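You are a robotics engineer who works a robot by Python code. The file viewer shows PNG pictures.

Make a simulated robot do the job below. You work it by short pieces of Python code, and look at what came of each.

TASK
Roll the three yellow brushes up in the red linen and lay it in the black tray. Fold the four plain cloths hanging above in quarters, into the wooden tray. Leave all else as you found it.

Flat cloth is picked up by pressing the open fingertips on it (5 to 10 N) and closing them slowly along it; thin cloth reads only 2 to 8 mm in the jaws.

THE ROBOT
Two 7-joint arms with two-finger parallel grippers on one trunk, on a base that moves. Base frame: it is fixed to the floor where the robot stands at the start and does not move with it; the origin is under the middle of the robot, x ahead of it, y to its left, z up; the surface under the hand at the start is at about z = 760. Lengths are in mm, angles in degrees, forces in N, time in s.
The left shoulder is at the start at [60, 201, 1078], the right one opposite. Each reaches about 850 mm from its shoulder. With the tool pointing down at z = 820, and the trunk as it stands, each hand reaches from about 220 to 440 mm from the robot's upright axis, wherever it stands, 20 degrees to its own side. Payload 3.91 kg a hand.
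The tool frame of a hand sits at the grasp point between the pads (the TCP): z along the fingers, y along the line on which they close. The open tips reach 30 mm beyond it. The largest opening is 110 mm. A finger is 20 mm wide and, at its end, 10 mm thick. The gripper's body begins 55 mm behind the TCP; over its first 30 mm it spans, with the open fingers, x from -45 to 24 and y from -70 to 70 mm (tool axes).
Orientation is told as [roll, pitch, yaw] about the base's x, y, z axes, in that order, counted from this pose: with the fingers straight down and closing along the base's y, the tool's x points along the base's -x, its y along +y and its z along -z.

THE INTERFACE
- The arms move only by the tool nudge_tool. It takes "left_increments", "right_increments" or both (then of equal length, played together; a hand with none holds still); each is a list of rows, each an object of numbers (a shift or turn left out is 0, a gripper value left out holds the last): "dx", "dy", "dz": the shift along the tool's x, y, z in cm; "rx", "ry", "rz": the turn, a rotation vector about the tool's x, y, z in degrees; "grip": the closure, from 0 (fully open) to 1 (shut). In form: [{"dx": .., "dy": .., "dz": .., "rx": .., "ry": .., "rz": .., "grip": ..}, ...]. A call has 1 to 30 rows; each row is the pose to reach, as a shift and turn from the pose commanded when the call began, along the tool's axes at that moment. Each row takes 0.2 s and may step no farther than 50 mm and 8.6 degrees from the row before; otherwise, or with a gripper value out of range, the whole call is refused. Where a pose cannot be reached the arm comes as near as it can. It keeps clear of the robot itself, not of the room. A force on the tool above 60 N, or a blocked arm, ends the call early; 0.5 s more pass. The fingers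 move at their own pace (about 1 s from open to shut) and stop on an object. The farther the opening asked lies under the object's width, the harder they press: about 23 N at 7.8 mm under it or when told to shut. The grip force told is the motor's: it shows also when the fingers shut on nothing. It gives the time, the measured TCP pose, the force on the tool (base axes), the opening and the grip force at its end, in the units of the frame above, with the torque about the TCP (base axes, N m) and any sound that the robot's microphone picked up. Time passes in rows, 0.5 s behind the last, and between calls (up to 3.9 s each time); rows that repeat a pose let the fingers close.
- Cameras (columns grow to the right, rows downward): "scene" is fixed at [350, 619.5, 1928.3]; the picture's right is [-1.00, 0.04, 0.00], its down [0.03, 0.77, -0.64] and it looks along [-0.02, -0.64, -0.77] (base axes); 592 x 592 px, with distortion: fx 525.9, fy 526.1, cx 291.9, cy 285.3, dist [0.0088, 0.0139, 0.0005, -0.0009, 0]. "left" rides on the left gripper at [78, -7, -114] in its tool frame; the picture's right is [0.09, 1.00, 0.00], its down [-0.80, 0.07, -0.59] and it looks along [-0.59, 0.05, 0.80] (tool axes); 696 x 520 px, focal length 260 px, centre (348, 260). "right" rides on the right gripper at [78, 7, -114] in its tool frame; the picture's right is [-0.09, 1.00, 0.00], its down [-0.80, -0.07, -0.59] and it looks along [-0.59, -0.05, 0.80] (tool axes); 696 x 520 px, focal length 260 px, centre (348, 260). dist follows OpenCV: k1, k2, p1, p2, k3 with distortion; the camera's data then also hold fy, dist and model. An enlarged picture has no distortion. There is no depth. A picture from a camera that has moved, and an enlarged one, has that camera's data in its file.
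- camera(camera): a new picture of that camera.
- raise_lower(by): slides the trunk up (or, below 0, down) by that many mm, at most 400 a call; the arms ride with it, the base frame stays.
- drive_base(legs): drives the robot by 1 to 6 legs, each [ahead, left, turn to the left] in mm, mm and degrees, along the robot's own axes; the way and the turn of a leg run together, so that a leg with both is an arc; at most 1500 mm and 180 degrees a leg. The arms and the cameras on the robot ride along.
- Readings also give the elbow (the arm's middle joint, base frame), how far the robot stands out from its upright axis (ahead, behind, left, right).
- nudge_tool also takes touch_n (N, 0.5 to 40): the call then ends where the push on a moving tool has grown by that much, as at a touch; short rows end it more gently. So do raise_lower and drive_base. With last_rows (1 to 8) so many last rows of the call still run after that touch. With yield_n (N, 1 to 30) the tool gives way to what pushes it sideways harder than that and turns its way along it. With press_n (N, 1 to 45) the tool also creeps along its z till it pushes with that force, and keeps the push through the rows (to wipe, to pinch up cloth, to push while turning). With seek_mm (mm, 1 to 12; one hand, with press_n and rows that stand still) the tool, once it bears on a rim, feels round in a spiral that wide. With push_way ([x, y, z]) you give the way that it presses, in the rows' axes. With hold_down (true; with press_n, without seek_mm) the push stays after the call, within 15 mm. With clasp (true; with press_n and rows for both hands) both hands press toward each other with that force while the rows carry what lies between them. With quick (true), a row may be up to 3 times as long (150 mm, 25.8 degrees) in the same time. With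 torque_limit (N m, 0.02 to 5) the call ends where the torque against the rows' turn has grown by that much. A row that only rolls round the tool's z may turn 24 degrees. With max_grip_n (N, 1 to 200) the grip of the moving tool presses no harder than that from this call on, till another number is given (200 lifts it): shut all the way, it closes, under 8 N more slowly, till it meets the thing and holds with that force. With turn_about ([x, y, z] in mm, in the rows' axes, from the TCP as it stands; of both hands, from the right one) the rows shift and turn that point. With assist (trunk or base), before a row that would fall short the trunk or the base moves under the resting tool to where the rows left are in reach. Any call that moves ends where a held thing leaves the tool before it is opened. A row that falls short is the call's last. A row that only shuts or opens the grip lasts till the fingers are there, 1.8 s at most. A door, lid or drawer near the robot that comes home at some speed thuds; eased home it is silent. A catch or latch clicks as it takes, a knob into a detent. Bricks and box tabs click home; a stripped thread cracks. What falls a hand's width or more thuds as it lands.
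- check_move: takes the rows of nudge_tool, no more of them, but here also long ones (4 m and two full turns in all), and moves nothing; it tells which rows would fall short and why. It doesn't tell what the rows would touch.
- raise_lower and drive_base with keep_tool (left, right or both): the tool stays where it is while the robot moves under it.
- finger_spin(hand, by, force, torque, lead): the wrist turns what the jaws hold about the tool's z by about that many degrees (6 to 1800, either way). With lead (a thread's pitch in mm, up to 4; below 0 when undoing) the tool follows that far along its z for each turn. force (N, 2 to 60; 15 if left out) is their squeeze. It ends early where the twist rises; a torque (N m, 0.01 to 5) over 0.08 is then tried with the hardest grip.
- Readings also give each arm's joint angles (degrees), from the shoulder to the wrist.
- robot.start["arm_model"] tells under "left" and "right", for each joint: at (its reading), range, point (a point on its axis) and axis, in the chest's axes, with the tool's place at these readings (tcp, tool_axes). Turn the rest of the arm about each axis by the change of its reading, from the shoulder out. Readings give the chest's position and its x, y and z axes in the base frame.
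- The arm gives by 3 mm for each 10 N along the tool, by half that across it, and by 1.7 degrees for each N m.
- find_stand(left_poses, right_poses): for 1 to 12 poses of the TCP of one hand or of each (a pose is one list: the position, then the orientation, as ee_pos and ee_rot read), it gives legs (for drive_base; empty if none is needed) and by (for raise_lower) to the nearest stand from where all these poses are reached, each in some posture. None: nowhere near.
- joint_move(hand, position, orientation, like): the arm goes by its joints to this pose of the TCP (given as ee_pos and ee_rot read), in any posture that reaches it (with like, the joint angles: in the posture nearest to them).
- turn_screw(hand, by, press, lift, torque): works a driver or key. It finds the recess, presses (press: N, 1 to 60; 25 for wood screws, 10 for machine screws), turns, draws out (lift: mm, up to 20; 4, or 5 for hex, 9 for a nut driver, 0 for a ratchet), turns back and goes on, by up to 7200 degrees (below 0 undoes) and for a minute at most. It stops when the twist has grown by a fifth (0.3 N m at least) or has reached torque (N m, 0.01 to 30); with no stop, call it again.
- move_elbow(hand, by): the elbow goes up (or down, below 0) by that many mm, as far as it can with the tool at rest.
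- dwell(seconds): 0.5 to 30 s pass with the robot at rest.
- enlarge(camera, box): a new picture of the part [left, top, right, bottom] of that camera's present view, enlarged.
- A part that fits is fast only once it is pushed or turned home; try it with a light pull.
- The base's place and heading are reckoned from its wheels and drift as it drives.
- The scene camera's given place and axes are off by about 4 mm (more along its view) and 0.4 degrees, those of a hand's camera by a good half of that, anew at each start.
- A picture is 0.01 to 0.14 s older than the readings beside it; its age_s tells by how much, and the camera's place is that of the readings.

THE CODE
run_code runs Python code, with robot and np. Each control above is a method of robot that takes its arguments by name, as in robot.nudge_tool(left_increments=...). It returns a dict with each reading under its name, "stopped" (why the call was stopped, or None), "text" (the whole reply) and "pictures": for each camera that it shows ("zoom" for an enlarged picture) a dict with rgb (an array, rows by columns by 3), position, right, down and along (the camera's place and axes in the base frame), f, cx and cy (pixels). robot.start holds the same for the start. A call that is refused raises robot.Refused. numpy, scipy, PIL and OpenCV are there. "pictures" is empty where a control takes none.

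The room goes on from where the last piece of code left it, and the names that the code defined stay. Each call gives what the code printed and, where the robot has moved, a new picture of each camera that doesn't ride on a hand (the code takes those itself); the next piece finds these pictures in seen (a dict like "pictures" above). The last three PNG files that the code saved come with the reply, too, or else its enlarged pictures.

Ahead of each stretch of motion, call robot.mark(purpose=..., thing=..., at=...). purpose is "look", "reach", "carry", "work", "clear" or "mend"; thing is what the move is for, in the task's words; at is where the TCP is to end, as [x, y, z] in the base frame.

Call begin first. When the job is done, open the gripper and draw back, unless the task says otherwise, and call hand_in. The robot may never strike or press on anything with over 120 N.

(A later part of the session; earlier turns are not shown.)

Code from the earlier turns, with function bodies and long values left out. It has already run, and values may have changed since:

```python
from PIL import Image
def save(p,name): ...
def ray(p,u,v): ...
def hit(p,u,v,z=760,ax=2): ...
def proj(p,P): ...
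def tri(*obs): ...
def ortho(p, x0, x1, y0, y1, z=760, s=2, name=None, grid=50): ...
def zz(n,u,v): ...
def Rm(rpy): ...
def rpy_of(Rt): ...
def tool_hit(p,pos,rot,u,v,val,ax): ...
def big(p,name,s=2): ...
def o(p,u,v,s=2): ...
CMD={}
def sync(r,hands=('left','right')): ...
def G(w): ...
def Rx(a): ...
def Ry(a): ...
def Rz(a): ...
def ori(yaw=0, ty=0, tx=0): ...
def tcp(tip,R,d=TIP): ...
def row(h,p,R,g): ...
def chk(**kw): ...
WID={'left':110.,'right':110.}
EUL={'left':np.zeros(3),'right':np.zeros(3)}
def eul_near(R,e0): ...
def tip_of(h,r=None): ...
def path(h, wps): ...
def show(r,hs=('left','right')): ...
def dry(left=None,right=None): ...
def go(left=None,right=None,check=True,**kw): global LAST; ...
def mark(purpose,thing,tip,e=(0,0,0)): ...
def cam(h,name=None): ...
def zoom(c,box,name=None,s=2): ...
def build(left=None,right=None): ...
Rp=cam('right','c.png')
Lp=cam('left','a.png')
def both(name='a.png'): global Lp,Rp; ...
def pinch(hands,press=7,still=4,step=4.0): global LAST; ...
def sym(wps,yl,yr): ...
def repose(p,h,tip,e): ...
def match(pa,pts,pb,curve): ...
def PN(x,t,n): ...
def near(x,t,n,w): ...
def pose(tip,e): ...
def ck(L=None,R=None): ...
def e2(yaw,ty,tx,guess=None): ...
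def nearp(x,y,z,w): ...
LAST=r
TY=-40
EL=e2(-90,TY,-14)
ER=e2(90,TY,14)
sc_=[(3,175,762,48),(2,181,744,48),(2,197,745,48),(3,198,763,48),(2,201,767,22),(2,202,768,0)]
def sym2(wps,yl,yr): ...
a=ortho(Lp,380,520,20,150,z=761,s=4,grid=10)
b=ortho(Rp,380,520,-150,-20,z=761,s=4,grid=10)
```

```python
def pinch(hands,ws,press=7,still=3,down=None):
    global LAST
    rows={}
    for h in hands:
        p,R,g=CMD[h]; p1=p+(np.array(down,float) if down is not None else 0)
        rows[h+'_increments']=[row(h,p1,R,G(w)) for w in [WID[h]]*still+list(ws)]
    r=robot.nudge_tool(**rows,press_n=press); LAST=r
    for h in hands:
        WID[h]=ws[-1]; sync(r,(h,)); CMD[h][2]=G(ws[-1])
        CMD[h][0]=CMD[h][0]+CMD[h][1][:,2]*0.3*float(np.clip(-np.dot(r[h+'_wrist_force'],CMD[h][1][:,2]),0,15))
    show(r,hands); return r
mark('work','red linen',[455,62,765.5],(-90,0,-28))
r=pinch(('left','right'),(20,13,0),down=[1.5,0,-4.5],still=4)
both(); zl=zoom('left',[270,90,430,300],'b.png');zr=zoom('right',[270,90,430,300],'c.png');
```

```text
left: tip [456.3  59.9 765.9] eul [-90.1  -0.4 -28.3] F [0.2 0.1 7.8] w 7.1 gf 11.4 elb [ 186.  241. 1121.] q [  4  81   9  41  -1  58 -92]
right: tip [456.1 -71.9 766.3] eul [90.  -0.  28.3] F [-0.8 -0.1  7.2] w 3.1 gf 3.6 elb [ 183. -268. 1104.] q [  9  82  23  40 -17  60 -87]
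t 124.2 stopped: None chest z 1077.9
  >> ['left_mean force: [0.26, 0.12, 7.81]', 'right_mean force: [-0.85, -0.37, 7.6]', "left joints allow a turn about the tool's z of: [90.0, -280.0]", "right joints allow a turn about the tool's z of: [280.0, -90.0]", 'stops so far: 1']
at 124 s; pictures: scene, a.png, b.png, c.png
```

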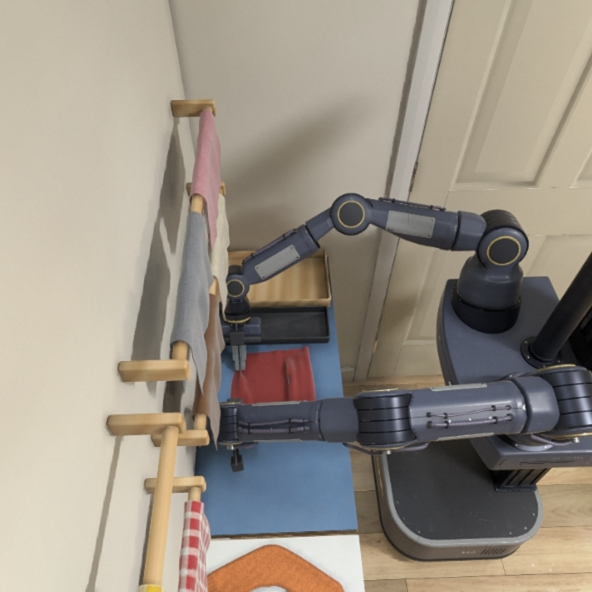

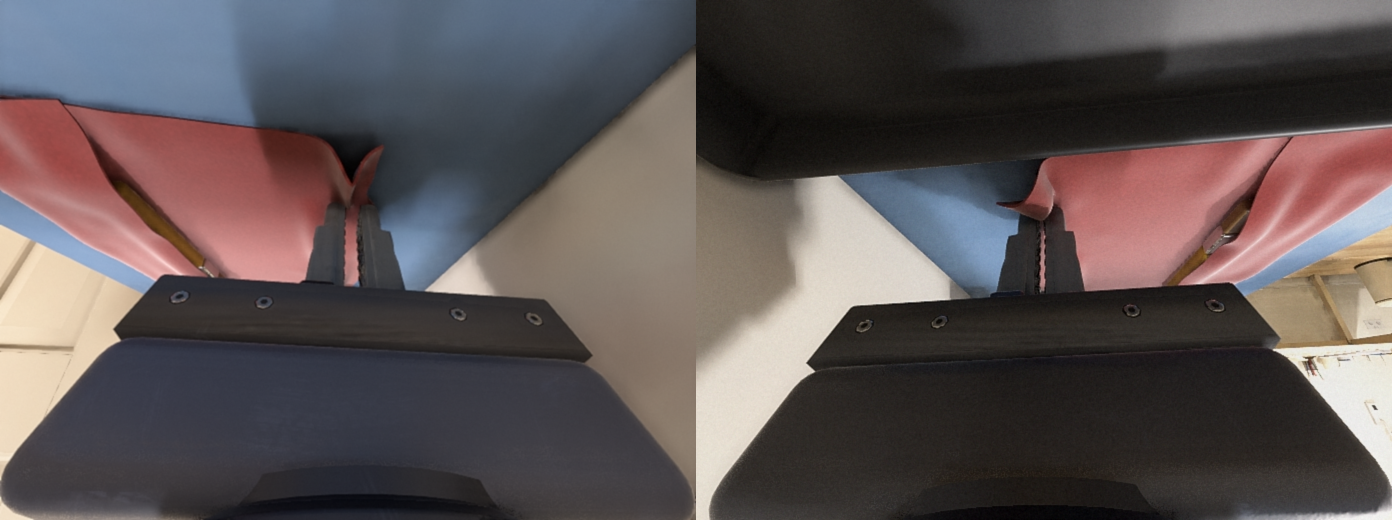

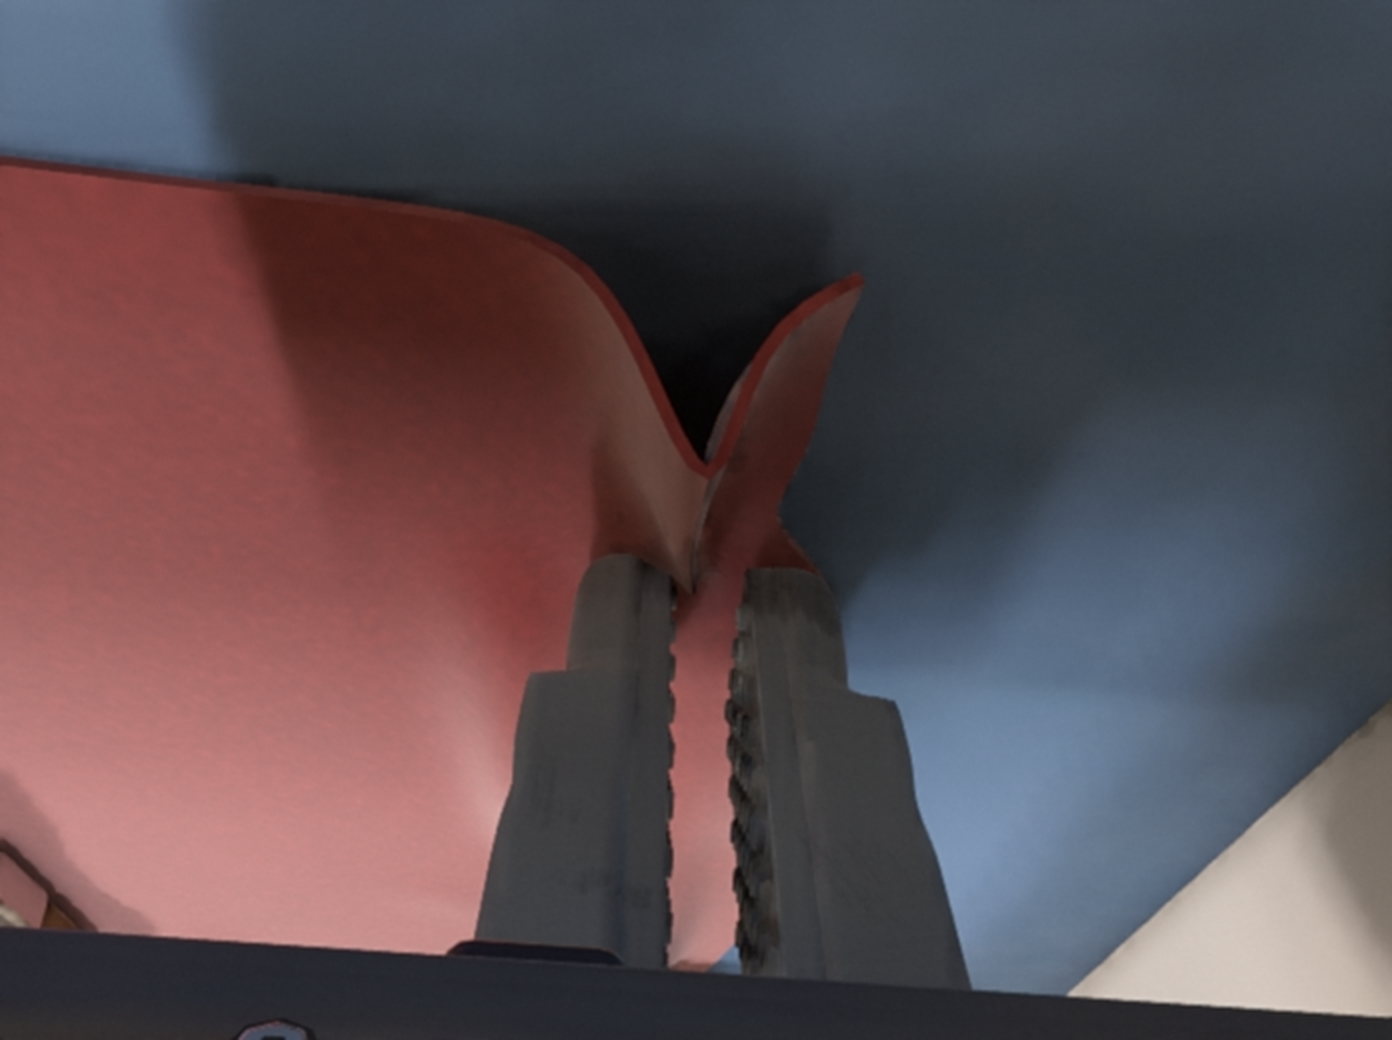

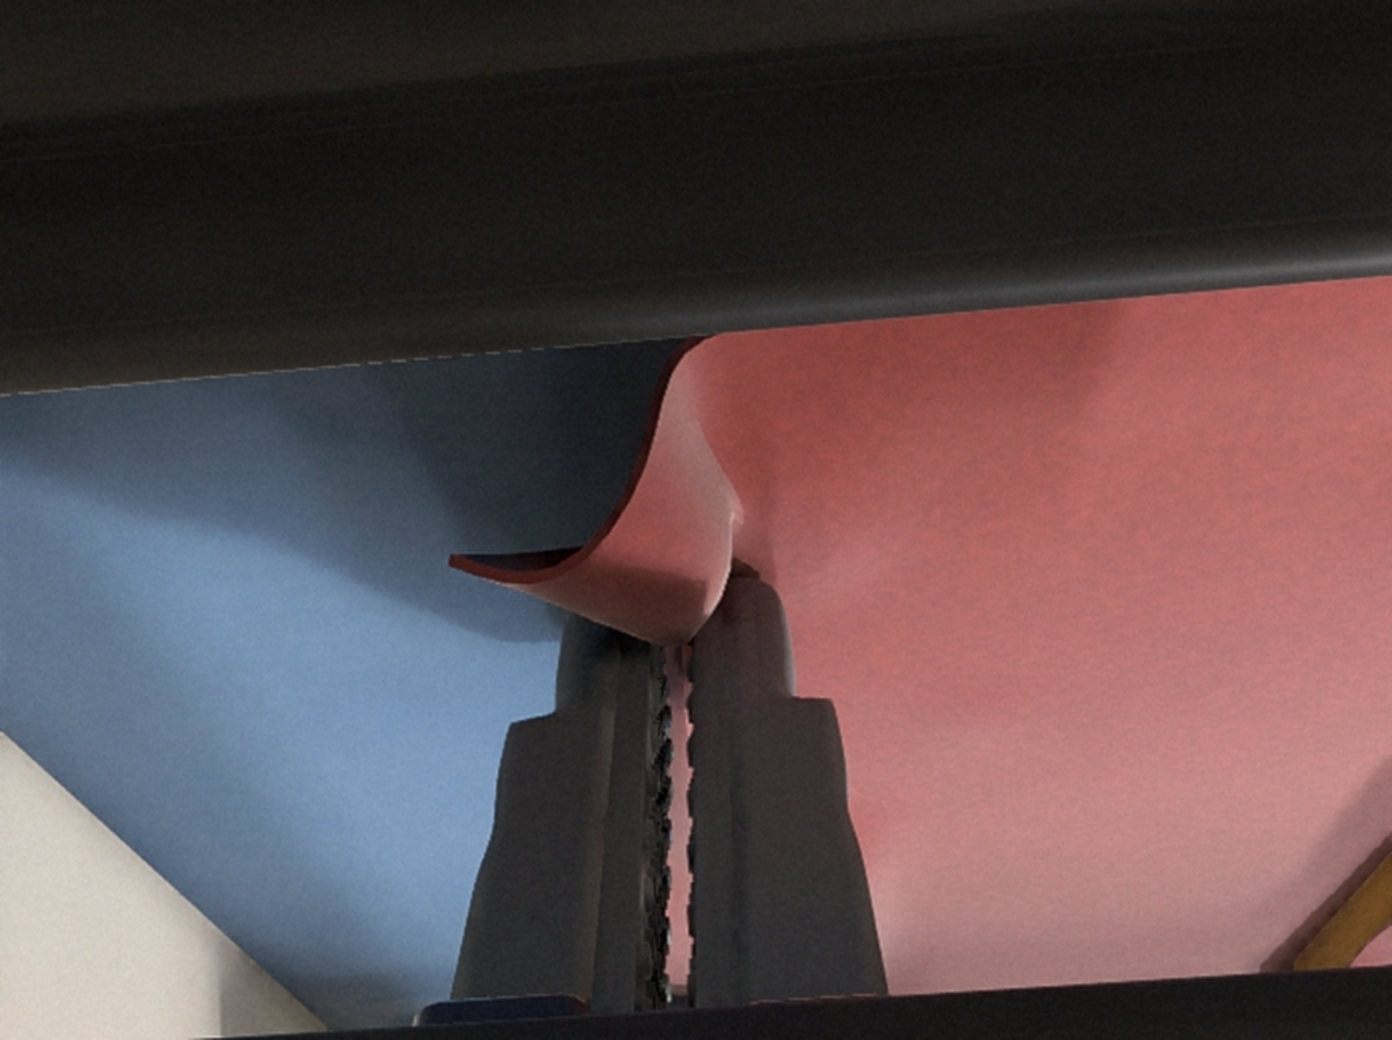

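```python
r=go(**sym2([(2,(456,768.5),None,0)],61,-73))
```

```text
left: tip [454.4  61.7 766.5] eul [-90.1  -0.2 -28.3] F [ 0.4 -1.6  1.2] w 1.7 gf 22.9 elb [ 185.  243. 1124.] q [  4  80   9  42  -1  58 -92]
right: tip [454.8 -72.6 766.5] eul [89.9  0.2 28.2] F [-0.1  2.   2. ] w 2.7 gf 2.8 elb [ 183. -270. 1107.] q [  9  82  23  41 -17  60 -87]
t 125.4 stopped: None chest z 1077.9
  >> ["left joints allow a turn about the tool's z of: [90.0, -280.0]", "right joints allow a turn about the tool's z of: [280.0, -90.0]", 'stops so far: 1']
at 125 s; pictures: scene
```

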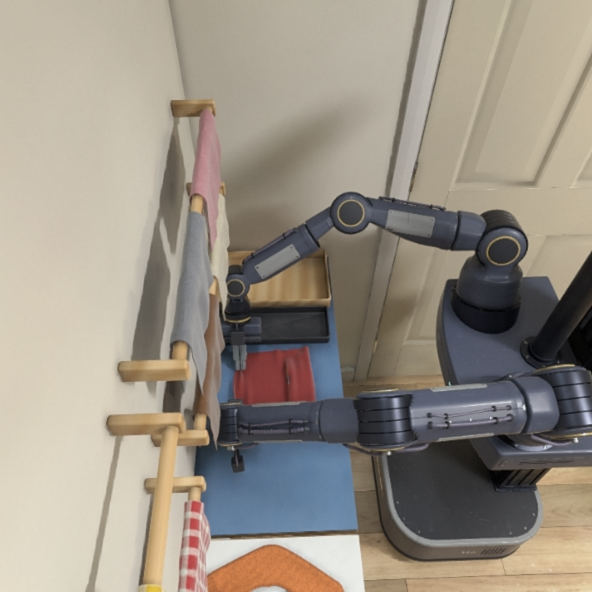

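```python
r=robot.nudge_tool(right_increments=[dict(grip=G(7)),dict(grip=1.0)]); show(r,('right',)); LAST=r
assert r['right_grasp_force']>10
mark('work','red linen',[244,61,772],e2(-90,-22,-22))
r=go(**sym2([(3,(445,797),(-8,28),0),(4,(385,862),(-12,26),0),(3,(325,875),(-15,24),0)],61,-73))
both(); zl=zoom('left',[230,40,470,300],'b.png');zr=zoom('right',[230,40,470,300],'c.png');
```

```text
right: tip [455.1 -74.  766.4] eul [90.1 -0.3 27.9] F [-0.7  0.8  2.8] w 2.4 gf 17.3 elb [ 182. -271. 1108.] q [  9  81  23  42 -17  59 -87]
t 126.4 stopped: None chest z 1077.9
  >> ['left_mean force: [0.22, -1.18, 1.65]', 'right_mean force: [-0.26, 1.32, 2.65]', "right joints allow a turn about the tool's z of: [280.0, -90.0]", 'stops so far: 1']
left: tip [324.1  61.1 873.2] eul [-96.1 -13.4 -24.5] F [ 0.2 -0.1  0.1] w 1.7 gf 23.1 elb [  89.  281. 1307.] q [ -1  44   7 100  -5  22 -86]
right: tip [323.5 -73.1 872.5] eul [ 96.4 -13.6  24.4] F [-0.4  0.  -0.8] w 2.4 gf 16.7 elb [  88. -315. 1292.] q [  8  45  17 101 -22  23 -74]
t 129.1 stopped: None chest z 1077.9
  >> ["left joints allow a turn about the tool's z of: [130.0, -310.0]", "right joints allow a turn about the tool's z of: [320.0, -130.0]", 'stops so far: 1']
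at 129 s; pictures: scene, a.png, b.png, c.png
```

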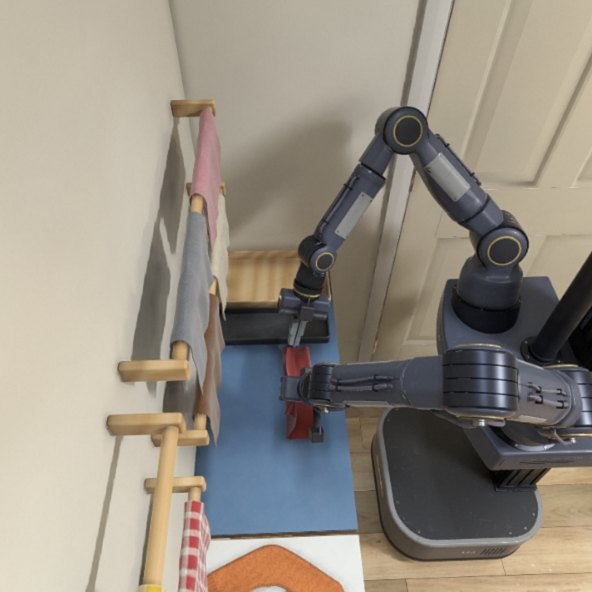

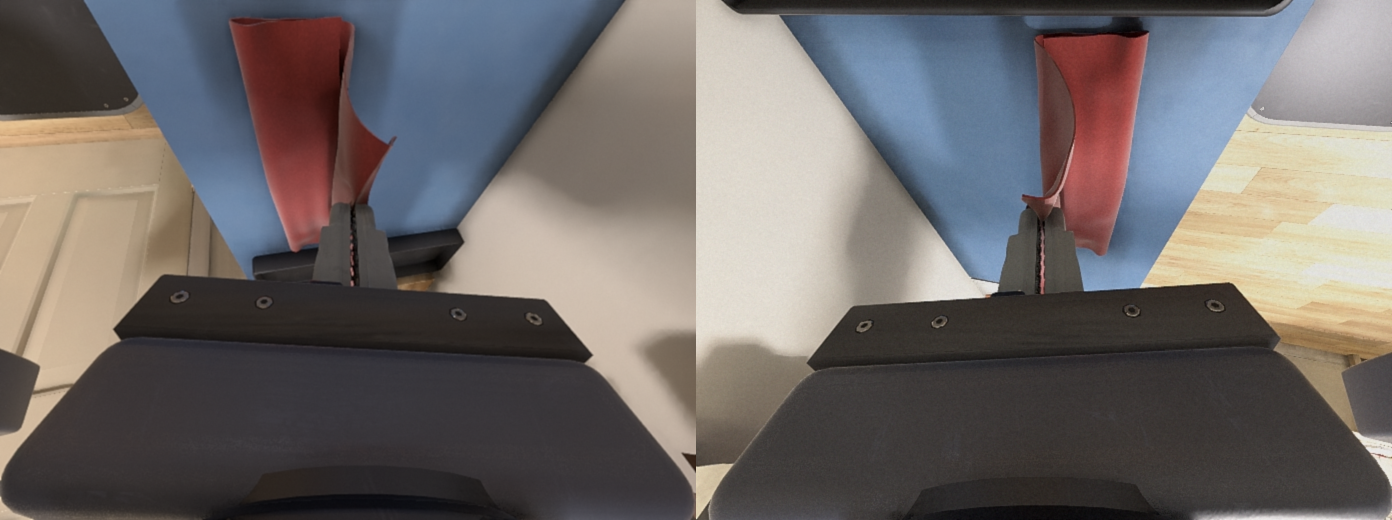

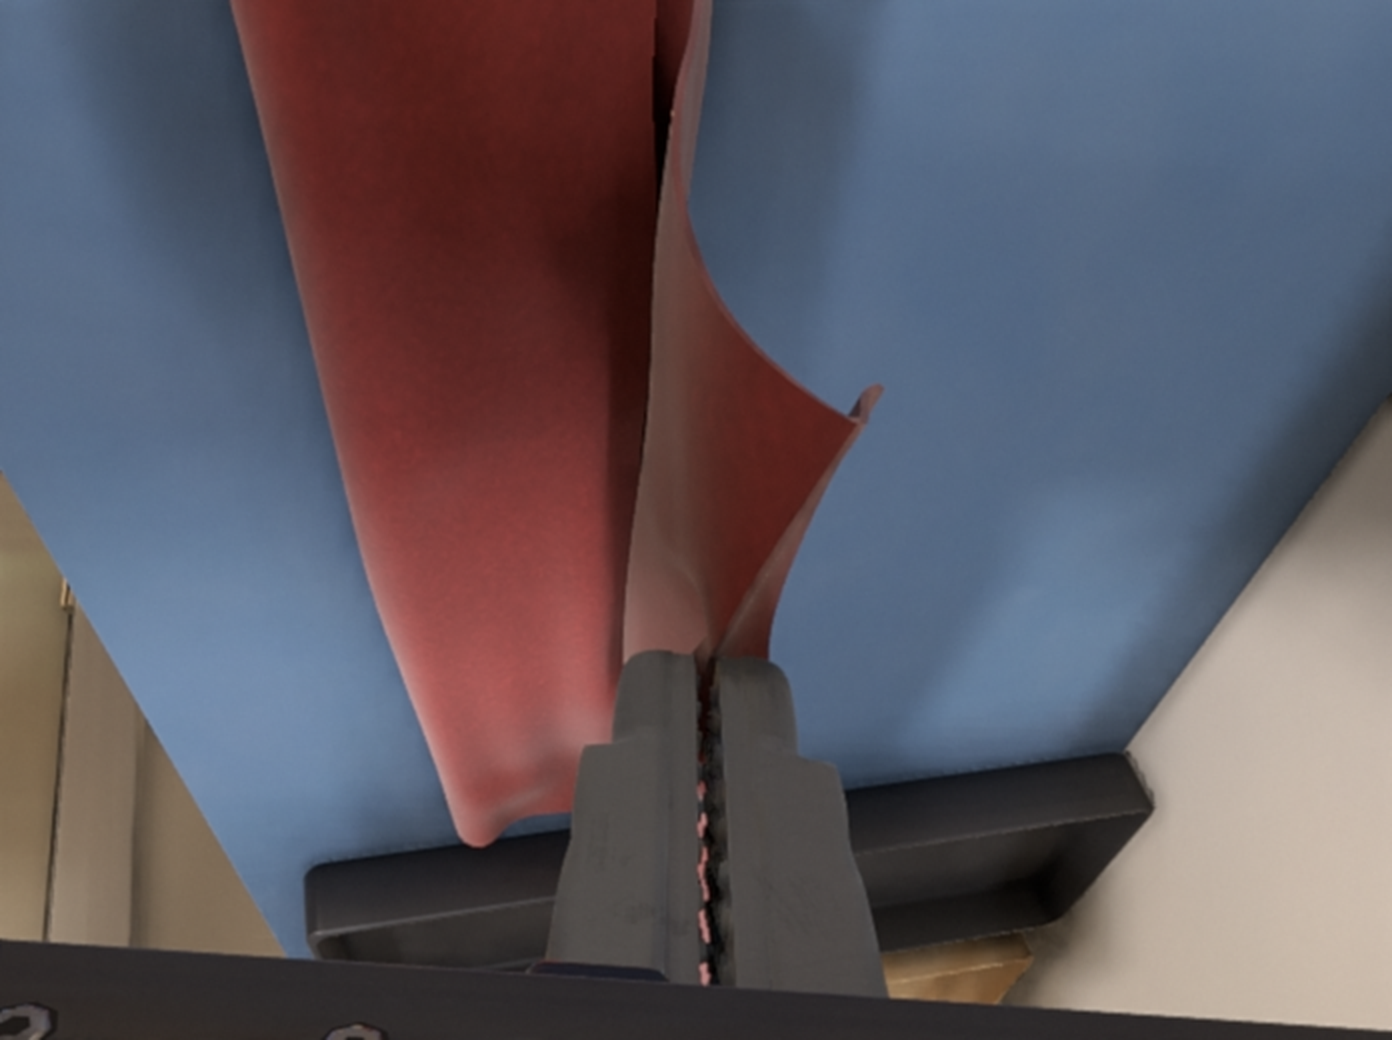

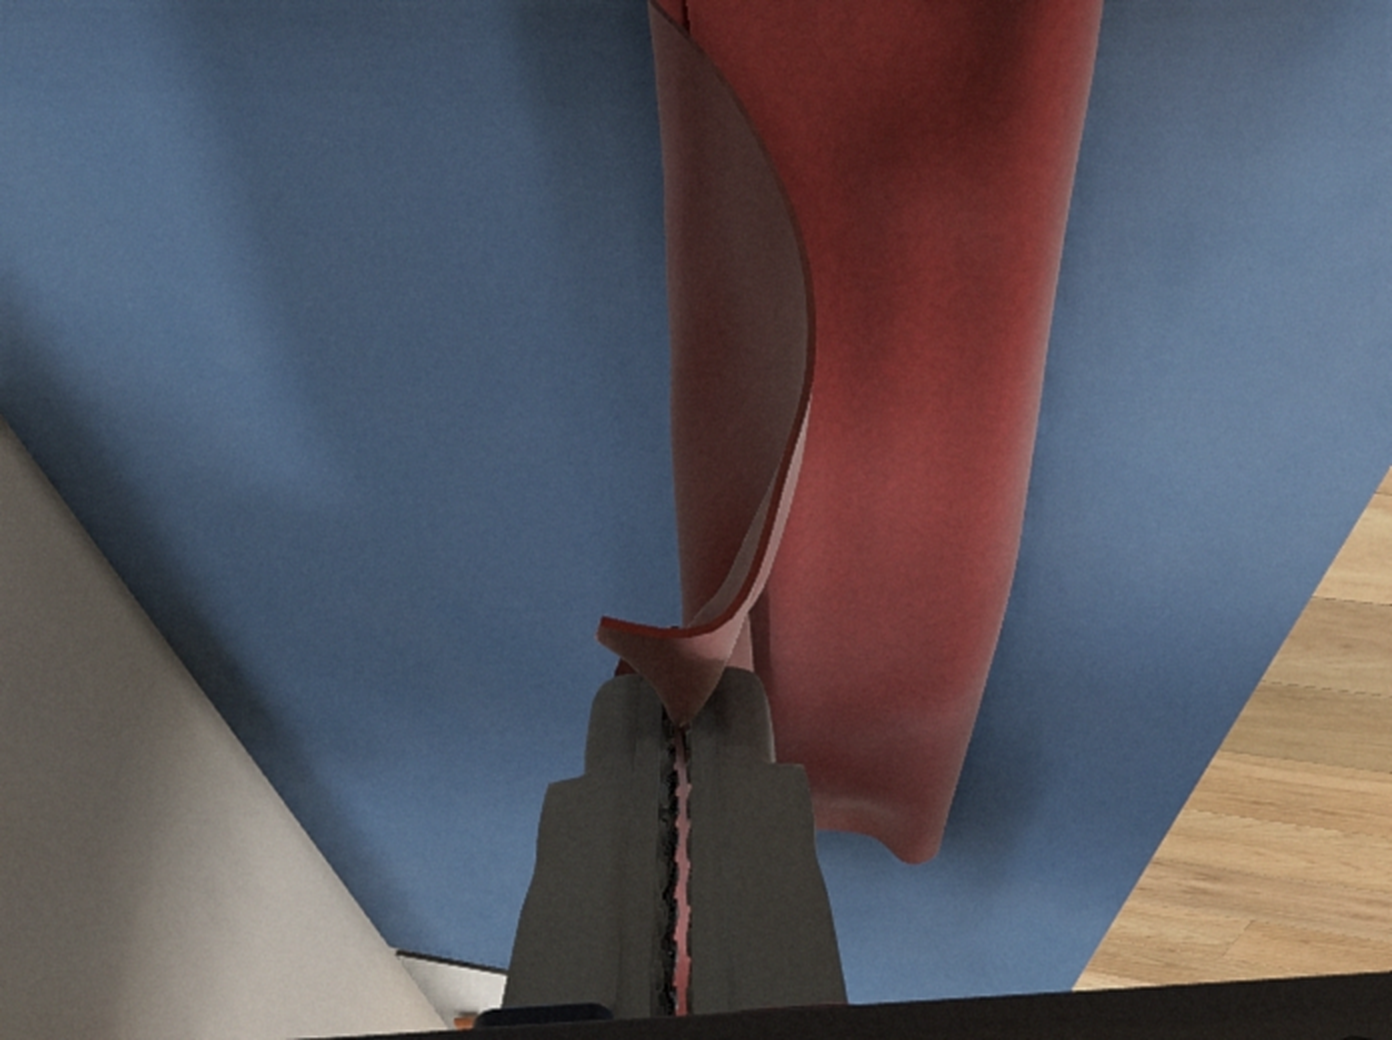

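```python
def resync(hs=('left','right')):
    for h in hs:
        g=CMD[h][2]; sync(LAST,(h,)); CMD[h][2]=g; CMD[h][0]=CMD[h][0]+np.array([0.4,0,-0.3])
resync()
r=go(**sym2([(3,(272,853),(-19,23),0),(3,(238,808),(-23,22),0),(3,(229,774),(-25,22),0)],61,-73))
both(); zl=zoom('left',[230,60,520,300],'b.png');zs=zoom('scene',[265,330,375,455],'c.png')
```

```text
left: tip [228.2  61.8 774.6] eul [-100.1  -22.8  -24. ] F [ 0.3 -0.2  0.4] w 1.7 gf 23.1 elb [ 128.   254.9 1267. ] q [ -3  55  -1 124  -8 -22 -88]
right: tip [228.4 -72.4 773.8] eul [ 99.9 -23.   24. ] F [-0.1  0.4  0. ] w 2.4 gf 16.8 elb [ 125. -228. 1277.] q [ -9  55  -9 124 -23 -24 -71]
t 131.3 stopped: None chest z 1078.2
  >> ["left joints allow a turn about the tool's z of: [190.0, -360.0]", "right joints allow a turn about the tool's z of: [360.0, -190.0]", 'stops so far: 1']
at 131 s; pictures: scene, a.png, b.png, c.png
```

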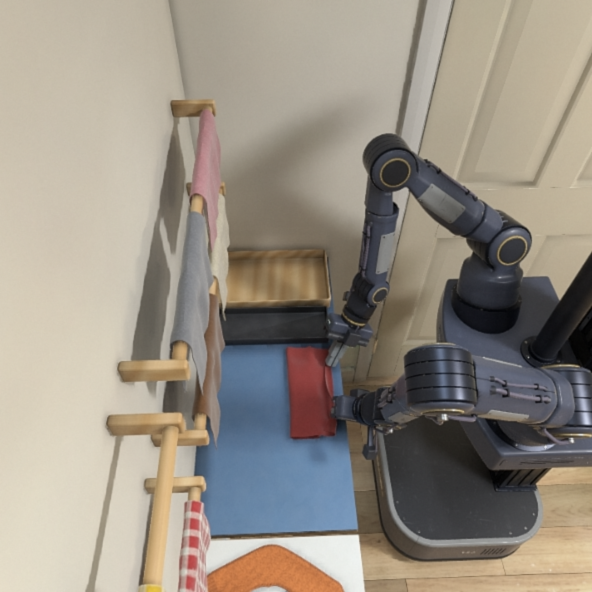

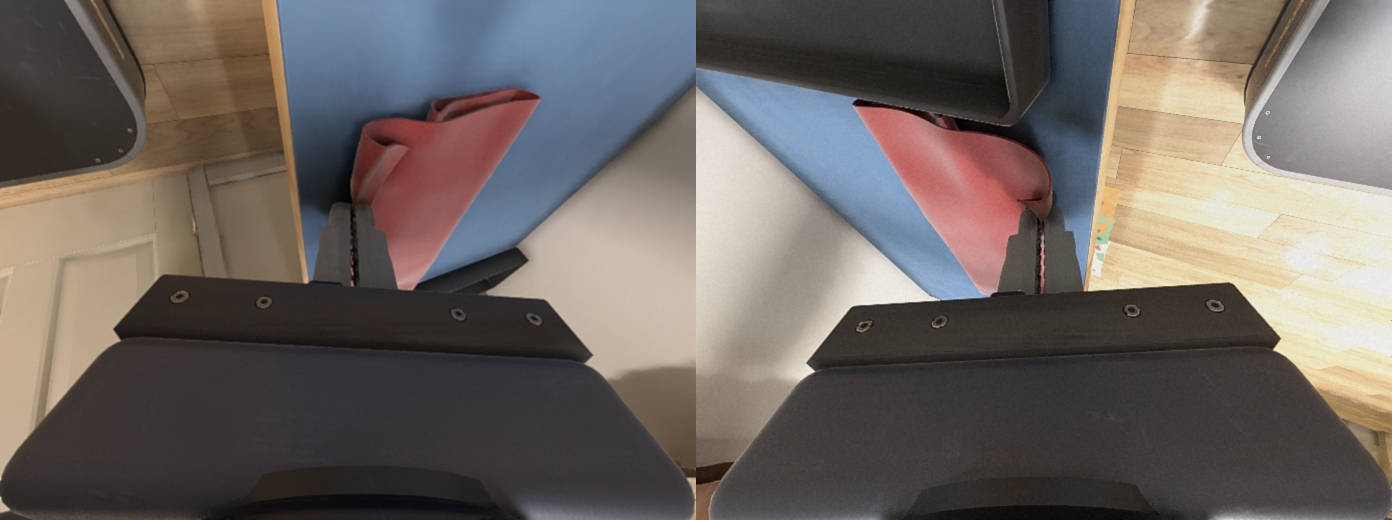

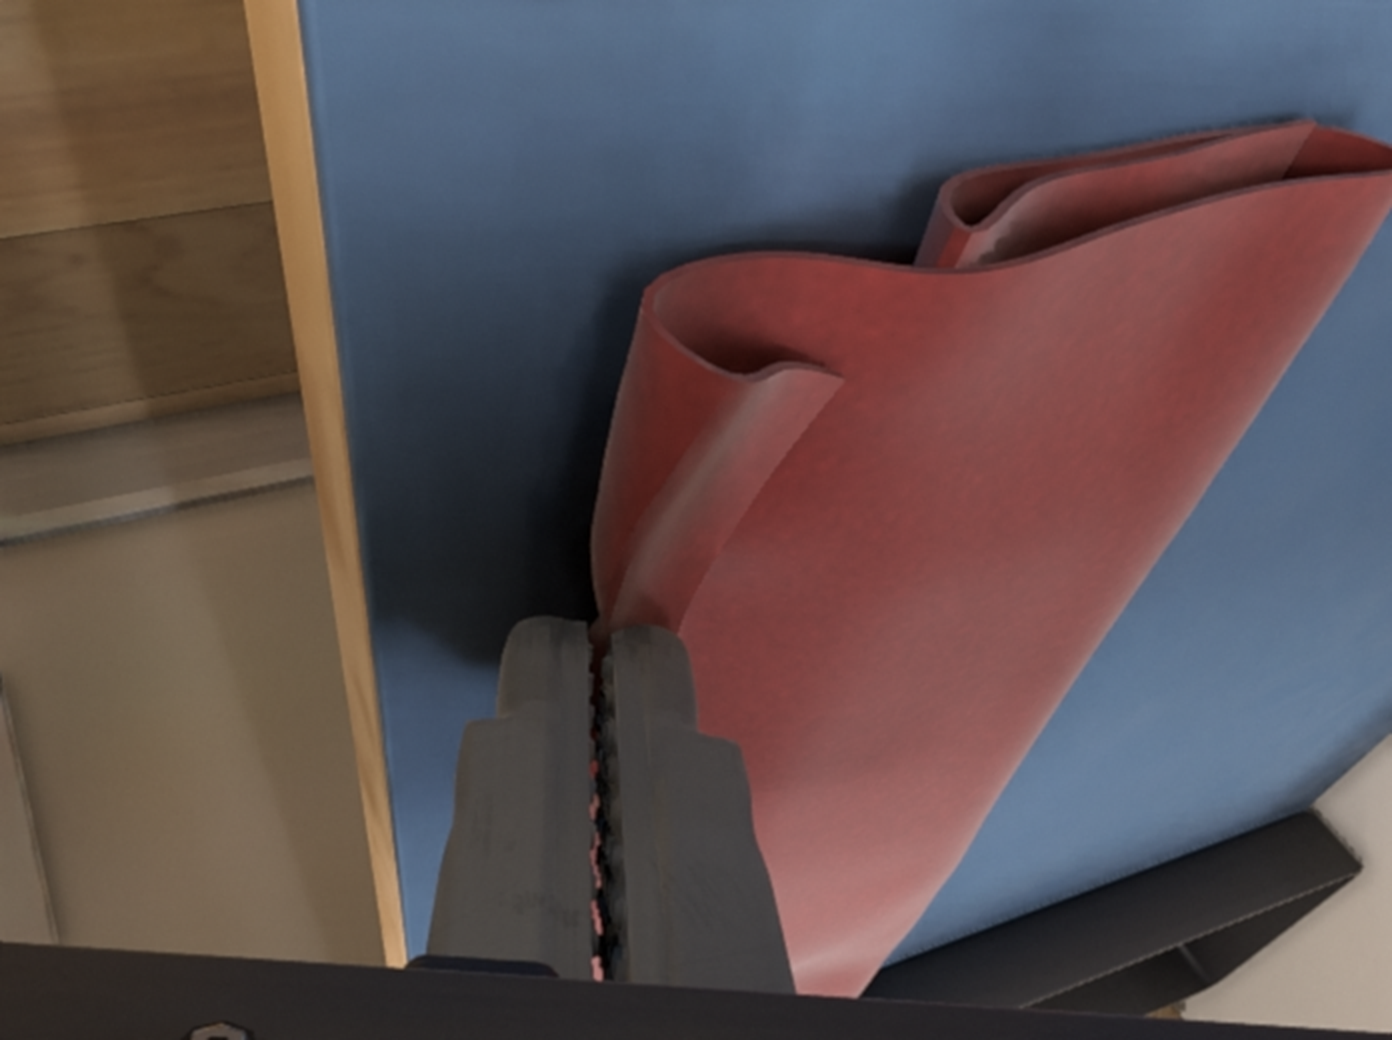

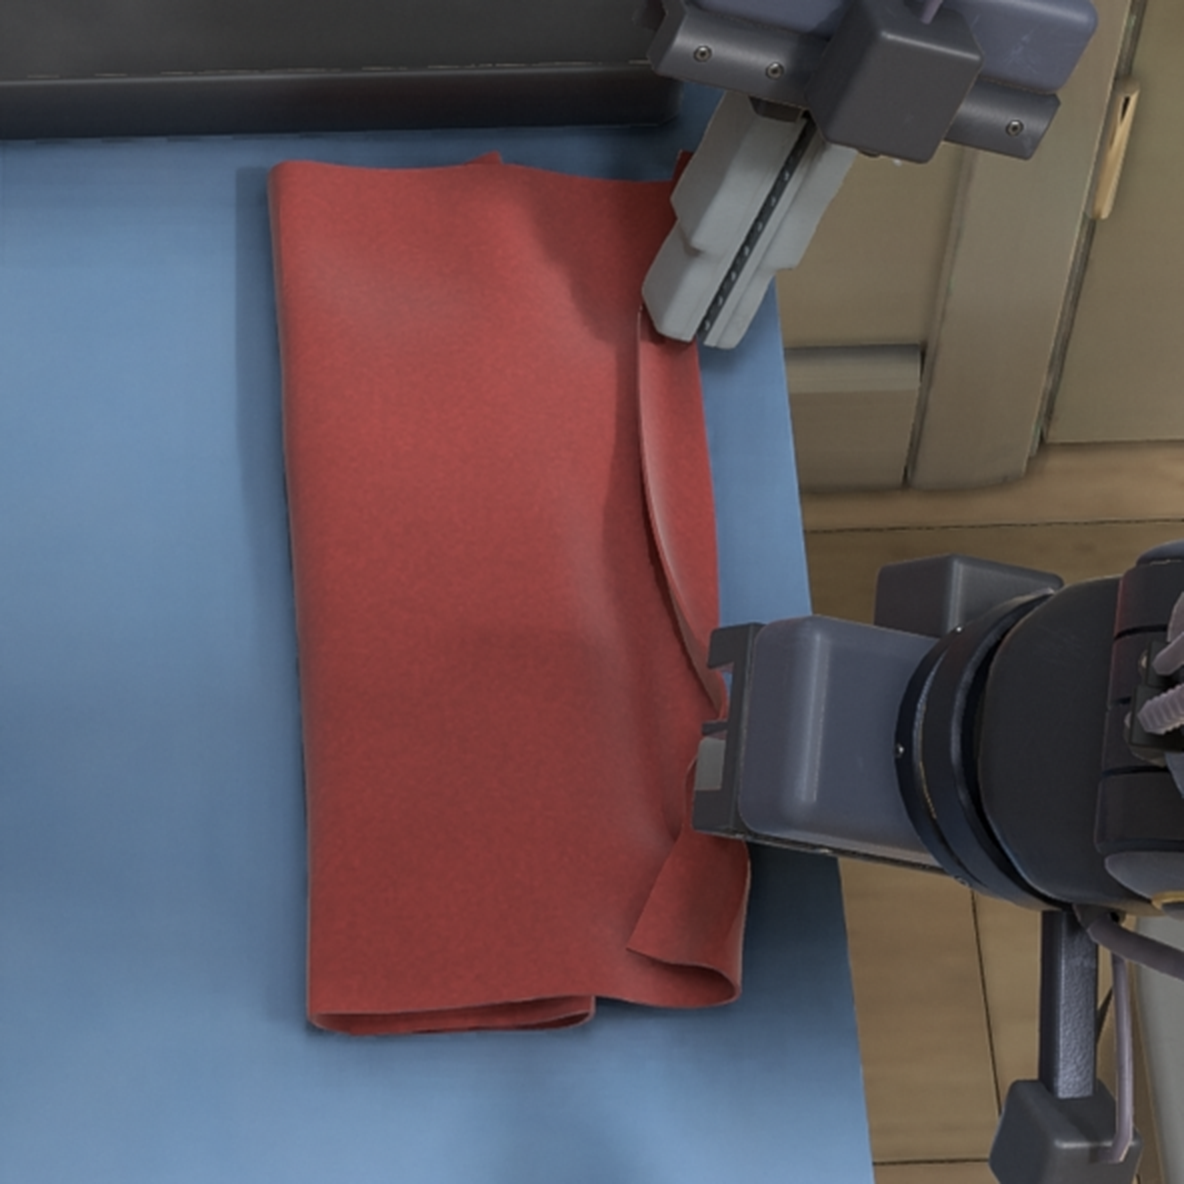

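```python
import inspect
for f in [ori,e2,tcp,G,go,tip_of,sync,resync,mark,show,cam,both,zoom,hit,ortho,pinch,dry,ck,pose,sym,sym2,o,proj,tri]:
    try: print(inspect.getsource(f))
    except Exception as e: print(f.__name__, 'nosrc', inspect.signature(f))
print(CMD, EUL, WID)
both('now')
s=robot.camera(camera='scene')
print(s.keys())
```

```text
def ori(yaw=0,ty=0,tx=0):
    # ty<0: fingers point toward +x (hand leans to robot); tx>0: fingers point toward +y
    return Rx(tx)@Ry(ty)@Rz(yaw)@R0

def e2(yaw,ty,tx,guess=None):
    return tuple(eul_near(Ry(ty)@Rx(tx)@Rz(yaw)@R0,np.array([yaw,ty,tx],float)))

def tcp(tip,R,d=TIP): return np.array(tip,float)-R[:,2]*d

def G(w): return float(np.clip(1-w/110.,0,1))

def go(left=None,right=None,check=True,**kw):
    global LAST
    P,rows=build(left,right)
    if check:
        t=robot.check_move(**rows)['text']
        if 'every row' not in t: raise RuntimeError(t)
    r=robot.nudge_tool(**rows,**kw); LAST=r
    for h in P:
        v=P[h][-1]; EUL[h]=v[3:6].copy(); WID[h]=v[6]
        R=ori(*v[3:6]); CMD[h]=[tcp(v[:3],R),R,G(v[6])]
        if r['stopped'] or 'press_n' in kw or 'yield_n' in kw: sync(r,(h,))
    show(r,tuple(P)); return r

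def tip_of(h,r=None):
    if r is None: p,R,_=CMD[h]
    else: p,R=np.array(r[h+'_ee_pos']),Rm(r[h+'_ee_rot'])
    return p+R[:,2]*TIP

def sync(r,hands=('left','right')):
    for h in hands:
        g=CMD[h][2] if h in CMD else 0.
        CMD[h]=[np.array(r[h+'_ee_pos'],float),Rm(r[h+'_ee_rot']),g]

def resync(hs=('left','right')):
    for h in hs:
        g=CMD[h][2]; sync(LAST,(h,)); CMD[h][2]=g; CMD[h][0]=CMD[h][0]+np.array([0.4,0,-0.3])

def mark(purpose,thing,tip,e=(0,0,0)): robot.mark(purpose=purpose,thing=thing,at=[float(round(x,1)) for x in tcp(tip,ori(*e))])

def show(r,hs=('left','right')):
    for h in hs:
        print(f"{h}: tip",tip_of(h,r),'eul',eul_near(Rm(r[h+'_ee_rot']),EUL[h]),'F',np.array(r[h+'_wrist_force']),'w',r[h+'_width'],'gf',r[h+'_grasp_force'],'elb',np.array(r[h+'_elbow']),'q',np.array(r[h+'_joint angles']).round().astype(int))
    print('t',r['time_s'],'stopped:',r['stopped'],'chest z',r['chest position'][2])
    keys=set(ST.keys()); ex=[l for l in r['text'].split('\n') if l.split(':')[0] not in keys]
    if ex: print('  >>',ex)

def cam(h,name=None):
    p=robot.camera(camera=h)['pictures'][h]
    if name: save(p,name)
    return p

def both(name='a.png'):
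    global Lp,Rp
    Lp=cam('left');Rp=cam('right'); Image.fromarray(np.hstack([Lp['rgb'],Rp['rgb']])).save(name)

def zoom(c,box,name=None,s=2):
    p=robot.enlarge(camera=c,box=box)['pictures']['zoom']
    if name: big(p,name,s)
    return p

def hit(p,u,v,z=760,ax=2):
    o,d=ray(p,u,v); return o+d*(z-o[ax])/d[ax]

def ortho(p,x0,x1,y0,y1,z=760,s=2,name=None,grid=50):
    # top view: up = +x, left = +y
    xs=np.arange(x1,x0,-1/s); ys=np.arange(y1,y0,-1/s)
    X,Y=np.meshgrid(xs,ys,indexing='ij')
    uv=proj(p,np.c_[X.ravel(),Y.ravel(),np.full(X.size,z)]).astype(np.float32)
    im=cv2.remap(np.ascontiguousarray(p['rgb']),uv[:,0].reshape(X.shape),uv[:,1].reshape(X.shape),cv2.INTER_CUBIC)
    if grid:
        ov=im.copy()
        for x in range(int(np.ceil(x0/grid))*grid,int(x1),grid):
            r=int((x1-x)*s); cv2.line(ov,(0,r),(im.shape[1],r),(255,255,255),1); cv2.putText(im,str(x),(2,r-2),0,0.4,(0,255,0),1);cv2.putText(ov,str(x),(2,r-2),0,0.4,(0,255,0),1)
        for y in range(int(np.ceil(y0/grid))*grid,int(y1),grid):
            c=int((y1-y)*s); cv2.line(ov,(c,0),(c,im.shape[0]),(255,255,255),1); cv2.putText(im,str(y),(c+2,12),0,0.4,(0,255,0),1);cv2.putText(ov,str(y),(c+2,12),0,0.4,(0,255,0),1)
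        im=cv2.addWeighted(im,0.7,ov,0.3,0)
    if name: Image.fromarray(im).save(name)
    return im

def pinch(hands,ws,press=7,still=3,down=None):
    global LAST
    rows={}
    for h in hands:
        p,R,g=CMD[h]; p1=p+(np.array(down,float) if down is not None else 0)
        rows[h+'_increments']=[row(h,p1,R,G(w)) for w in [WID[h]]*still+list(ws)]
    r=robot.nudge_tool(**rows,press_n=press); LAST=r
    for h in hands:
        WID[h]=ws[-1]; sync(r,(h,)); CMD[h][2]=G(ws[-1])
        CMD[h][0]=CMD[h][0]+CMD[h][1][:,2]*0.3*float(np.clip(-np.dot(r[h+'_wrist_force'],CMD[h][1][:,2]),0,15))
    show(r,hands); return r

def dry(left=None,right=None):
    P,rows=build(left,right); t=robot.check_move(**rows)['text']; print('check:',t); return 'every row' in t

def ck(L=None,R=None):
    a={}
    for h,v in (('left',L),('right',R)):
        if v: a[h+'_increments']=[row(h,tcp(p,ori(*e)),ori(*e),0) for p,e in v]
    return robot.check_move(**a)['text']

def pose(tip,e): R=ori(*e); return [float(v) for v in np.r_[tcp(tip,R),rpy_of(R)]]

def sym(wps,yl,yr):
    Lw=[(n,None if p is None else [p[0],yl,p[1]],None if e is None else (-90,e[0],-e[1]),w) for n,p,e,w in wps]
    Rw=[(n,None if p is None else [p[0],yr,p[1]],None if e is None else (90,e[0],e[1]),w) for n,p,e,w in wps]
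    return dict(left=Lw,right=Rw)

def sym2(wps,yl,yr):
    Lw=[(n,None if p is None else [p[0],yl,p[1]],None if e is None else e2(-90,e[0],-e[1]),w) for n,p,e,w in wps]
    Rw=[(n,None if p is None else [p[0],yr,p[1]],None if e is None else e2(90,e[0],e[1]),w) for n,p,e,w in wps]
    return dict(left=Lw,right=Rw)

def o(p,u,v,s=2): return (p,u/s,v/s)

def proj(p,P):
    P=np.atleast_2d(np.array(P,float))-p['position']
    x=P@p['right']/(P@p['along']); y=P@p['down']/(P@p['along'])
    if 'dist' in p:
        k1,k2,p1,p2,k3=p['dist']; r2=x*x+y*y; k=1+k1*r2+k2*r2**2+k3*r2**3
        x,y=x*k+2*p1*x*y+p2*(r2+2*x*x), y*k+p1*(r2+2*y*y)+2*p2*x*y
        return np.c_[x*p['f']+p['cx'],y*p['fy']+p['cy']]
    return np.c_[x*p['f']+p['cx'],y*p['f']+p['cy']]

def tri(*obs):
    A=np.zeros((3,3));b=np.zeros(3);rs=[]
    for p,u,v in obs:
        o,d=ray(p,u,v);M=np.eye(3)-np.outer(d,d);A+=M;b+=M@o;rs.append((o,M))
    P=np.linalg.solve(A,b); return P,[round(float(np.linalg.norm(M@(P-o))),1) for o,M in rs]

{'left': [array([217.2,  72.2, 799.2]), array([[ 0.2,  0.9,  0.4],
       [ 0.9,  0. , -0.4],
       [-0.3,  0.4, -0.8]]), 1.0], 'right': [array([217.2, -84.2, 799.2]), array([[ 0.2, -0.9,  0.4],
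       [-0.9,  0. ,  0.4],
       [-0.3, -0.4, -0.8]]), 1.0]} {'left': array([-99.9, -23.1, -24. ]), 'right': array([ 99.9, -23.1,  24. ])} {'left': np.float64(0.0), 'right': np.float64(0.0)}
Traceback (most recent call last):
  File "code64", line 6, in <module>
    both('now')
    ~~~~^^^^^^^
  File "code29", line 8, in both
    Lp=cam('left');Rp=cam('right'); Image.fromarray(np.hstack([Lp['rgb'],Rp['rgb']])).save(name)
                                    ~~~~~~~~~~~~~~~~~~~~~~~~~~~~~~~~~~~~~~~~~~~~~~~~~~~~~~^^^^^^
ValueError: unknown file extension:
at 131 s; pictures: none, as the robot has not moved
```

```python
both('now.png')
S=cam('scene','scene.png')
Z=zoom('scene',[180,190,420,430],'z.png')
```

```text
at 131 s; pictures: now.png, scene.png, z.png
```

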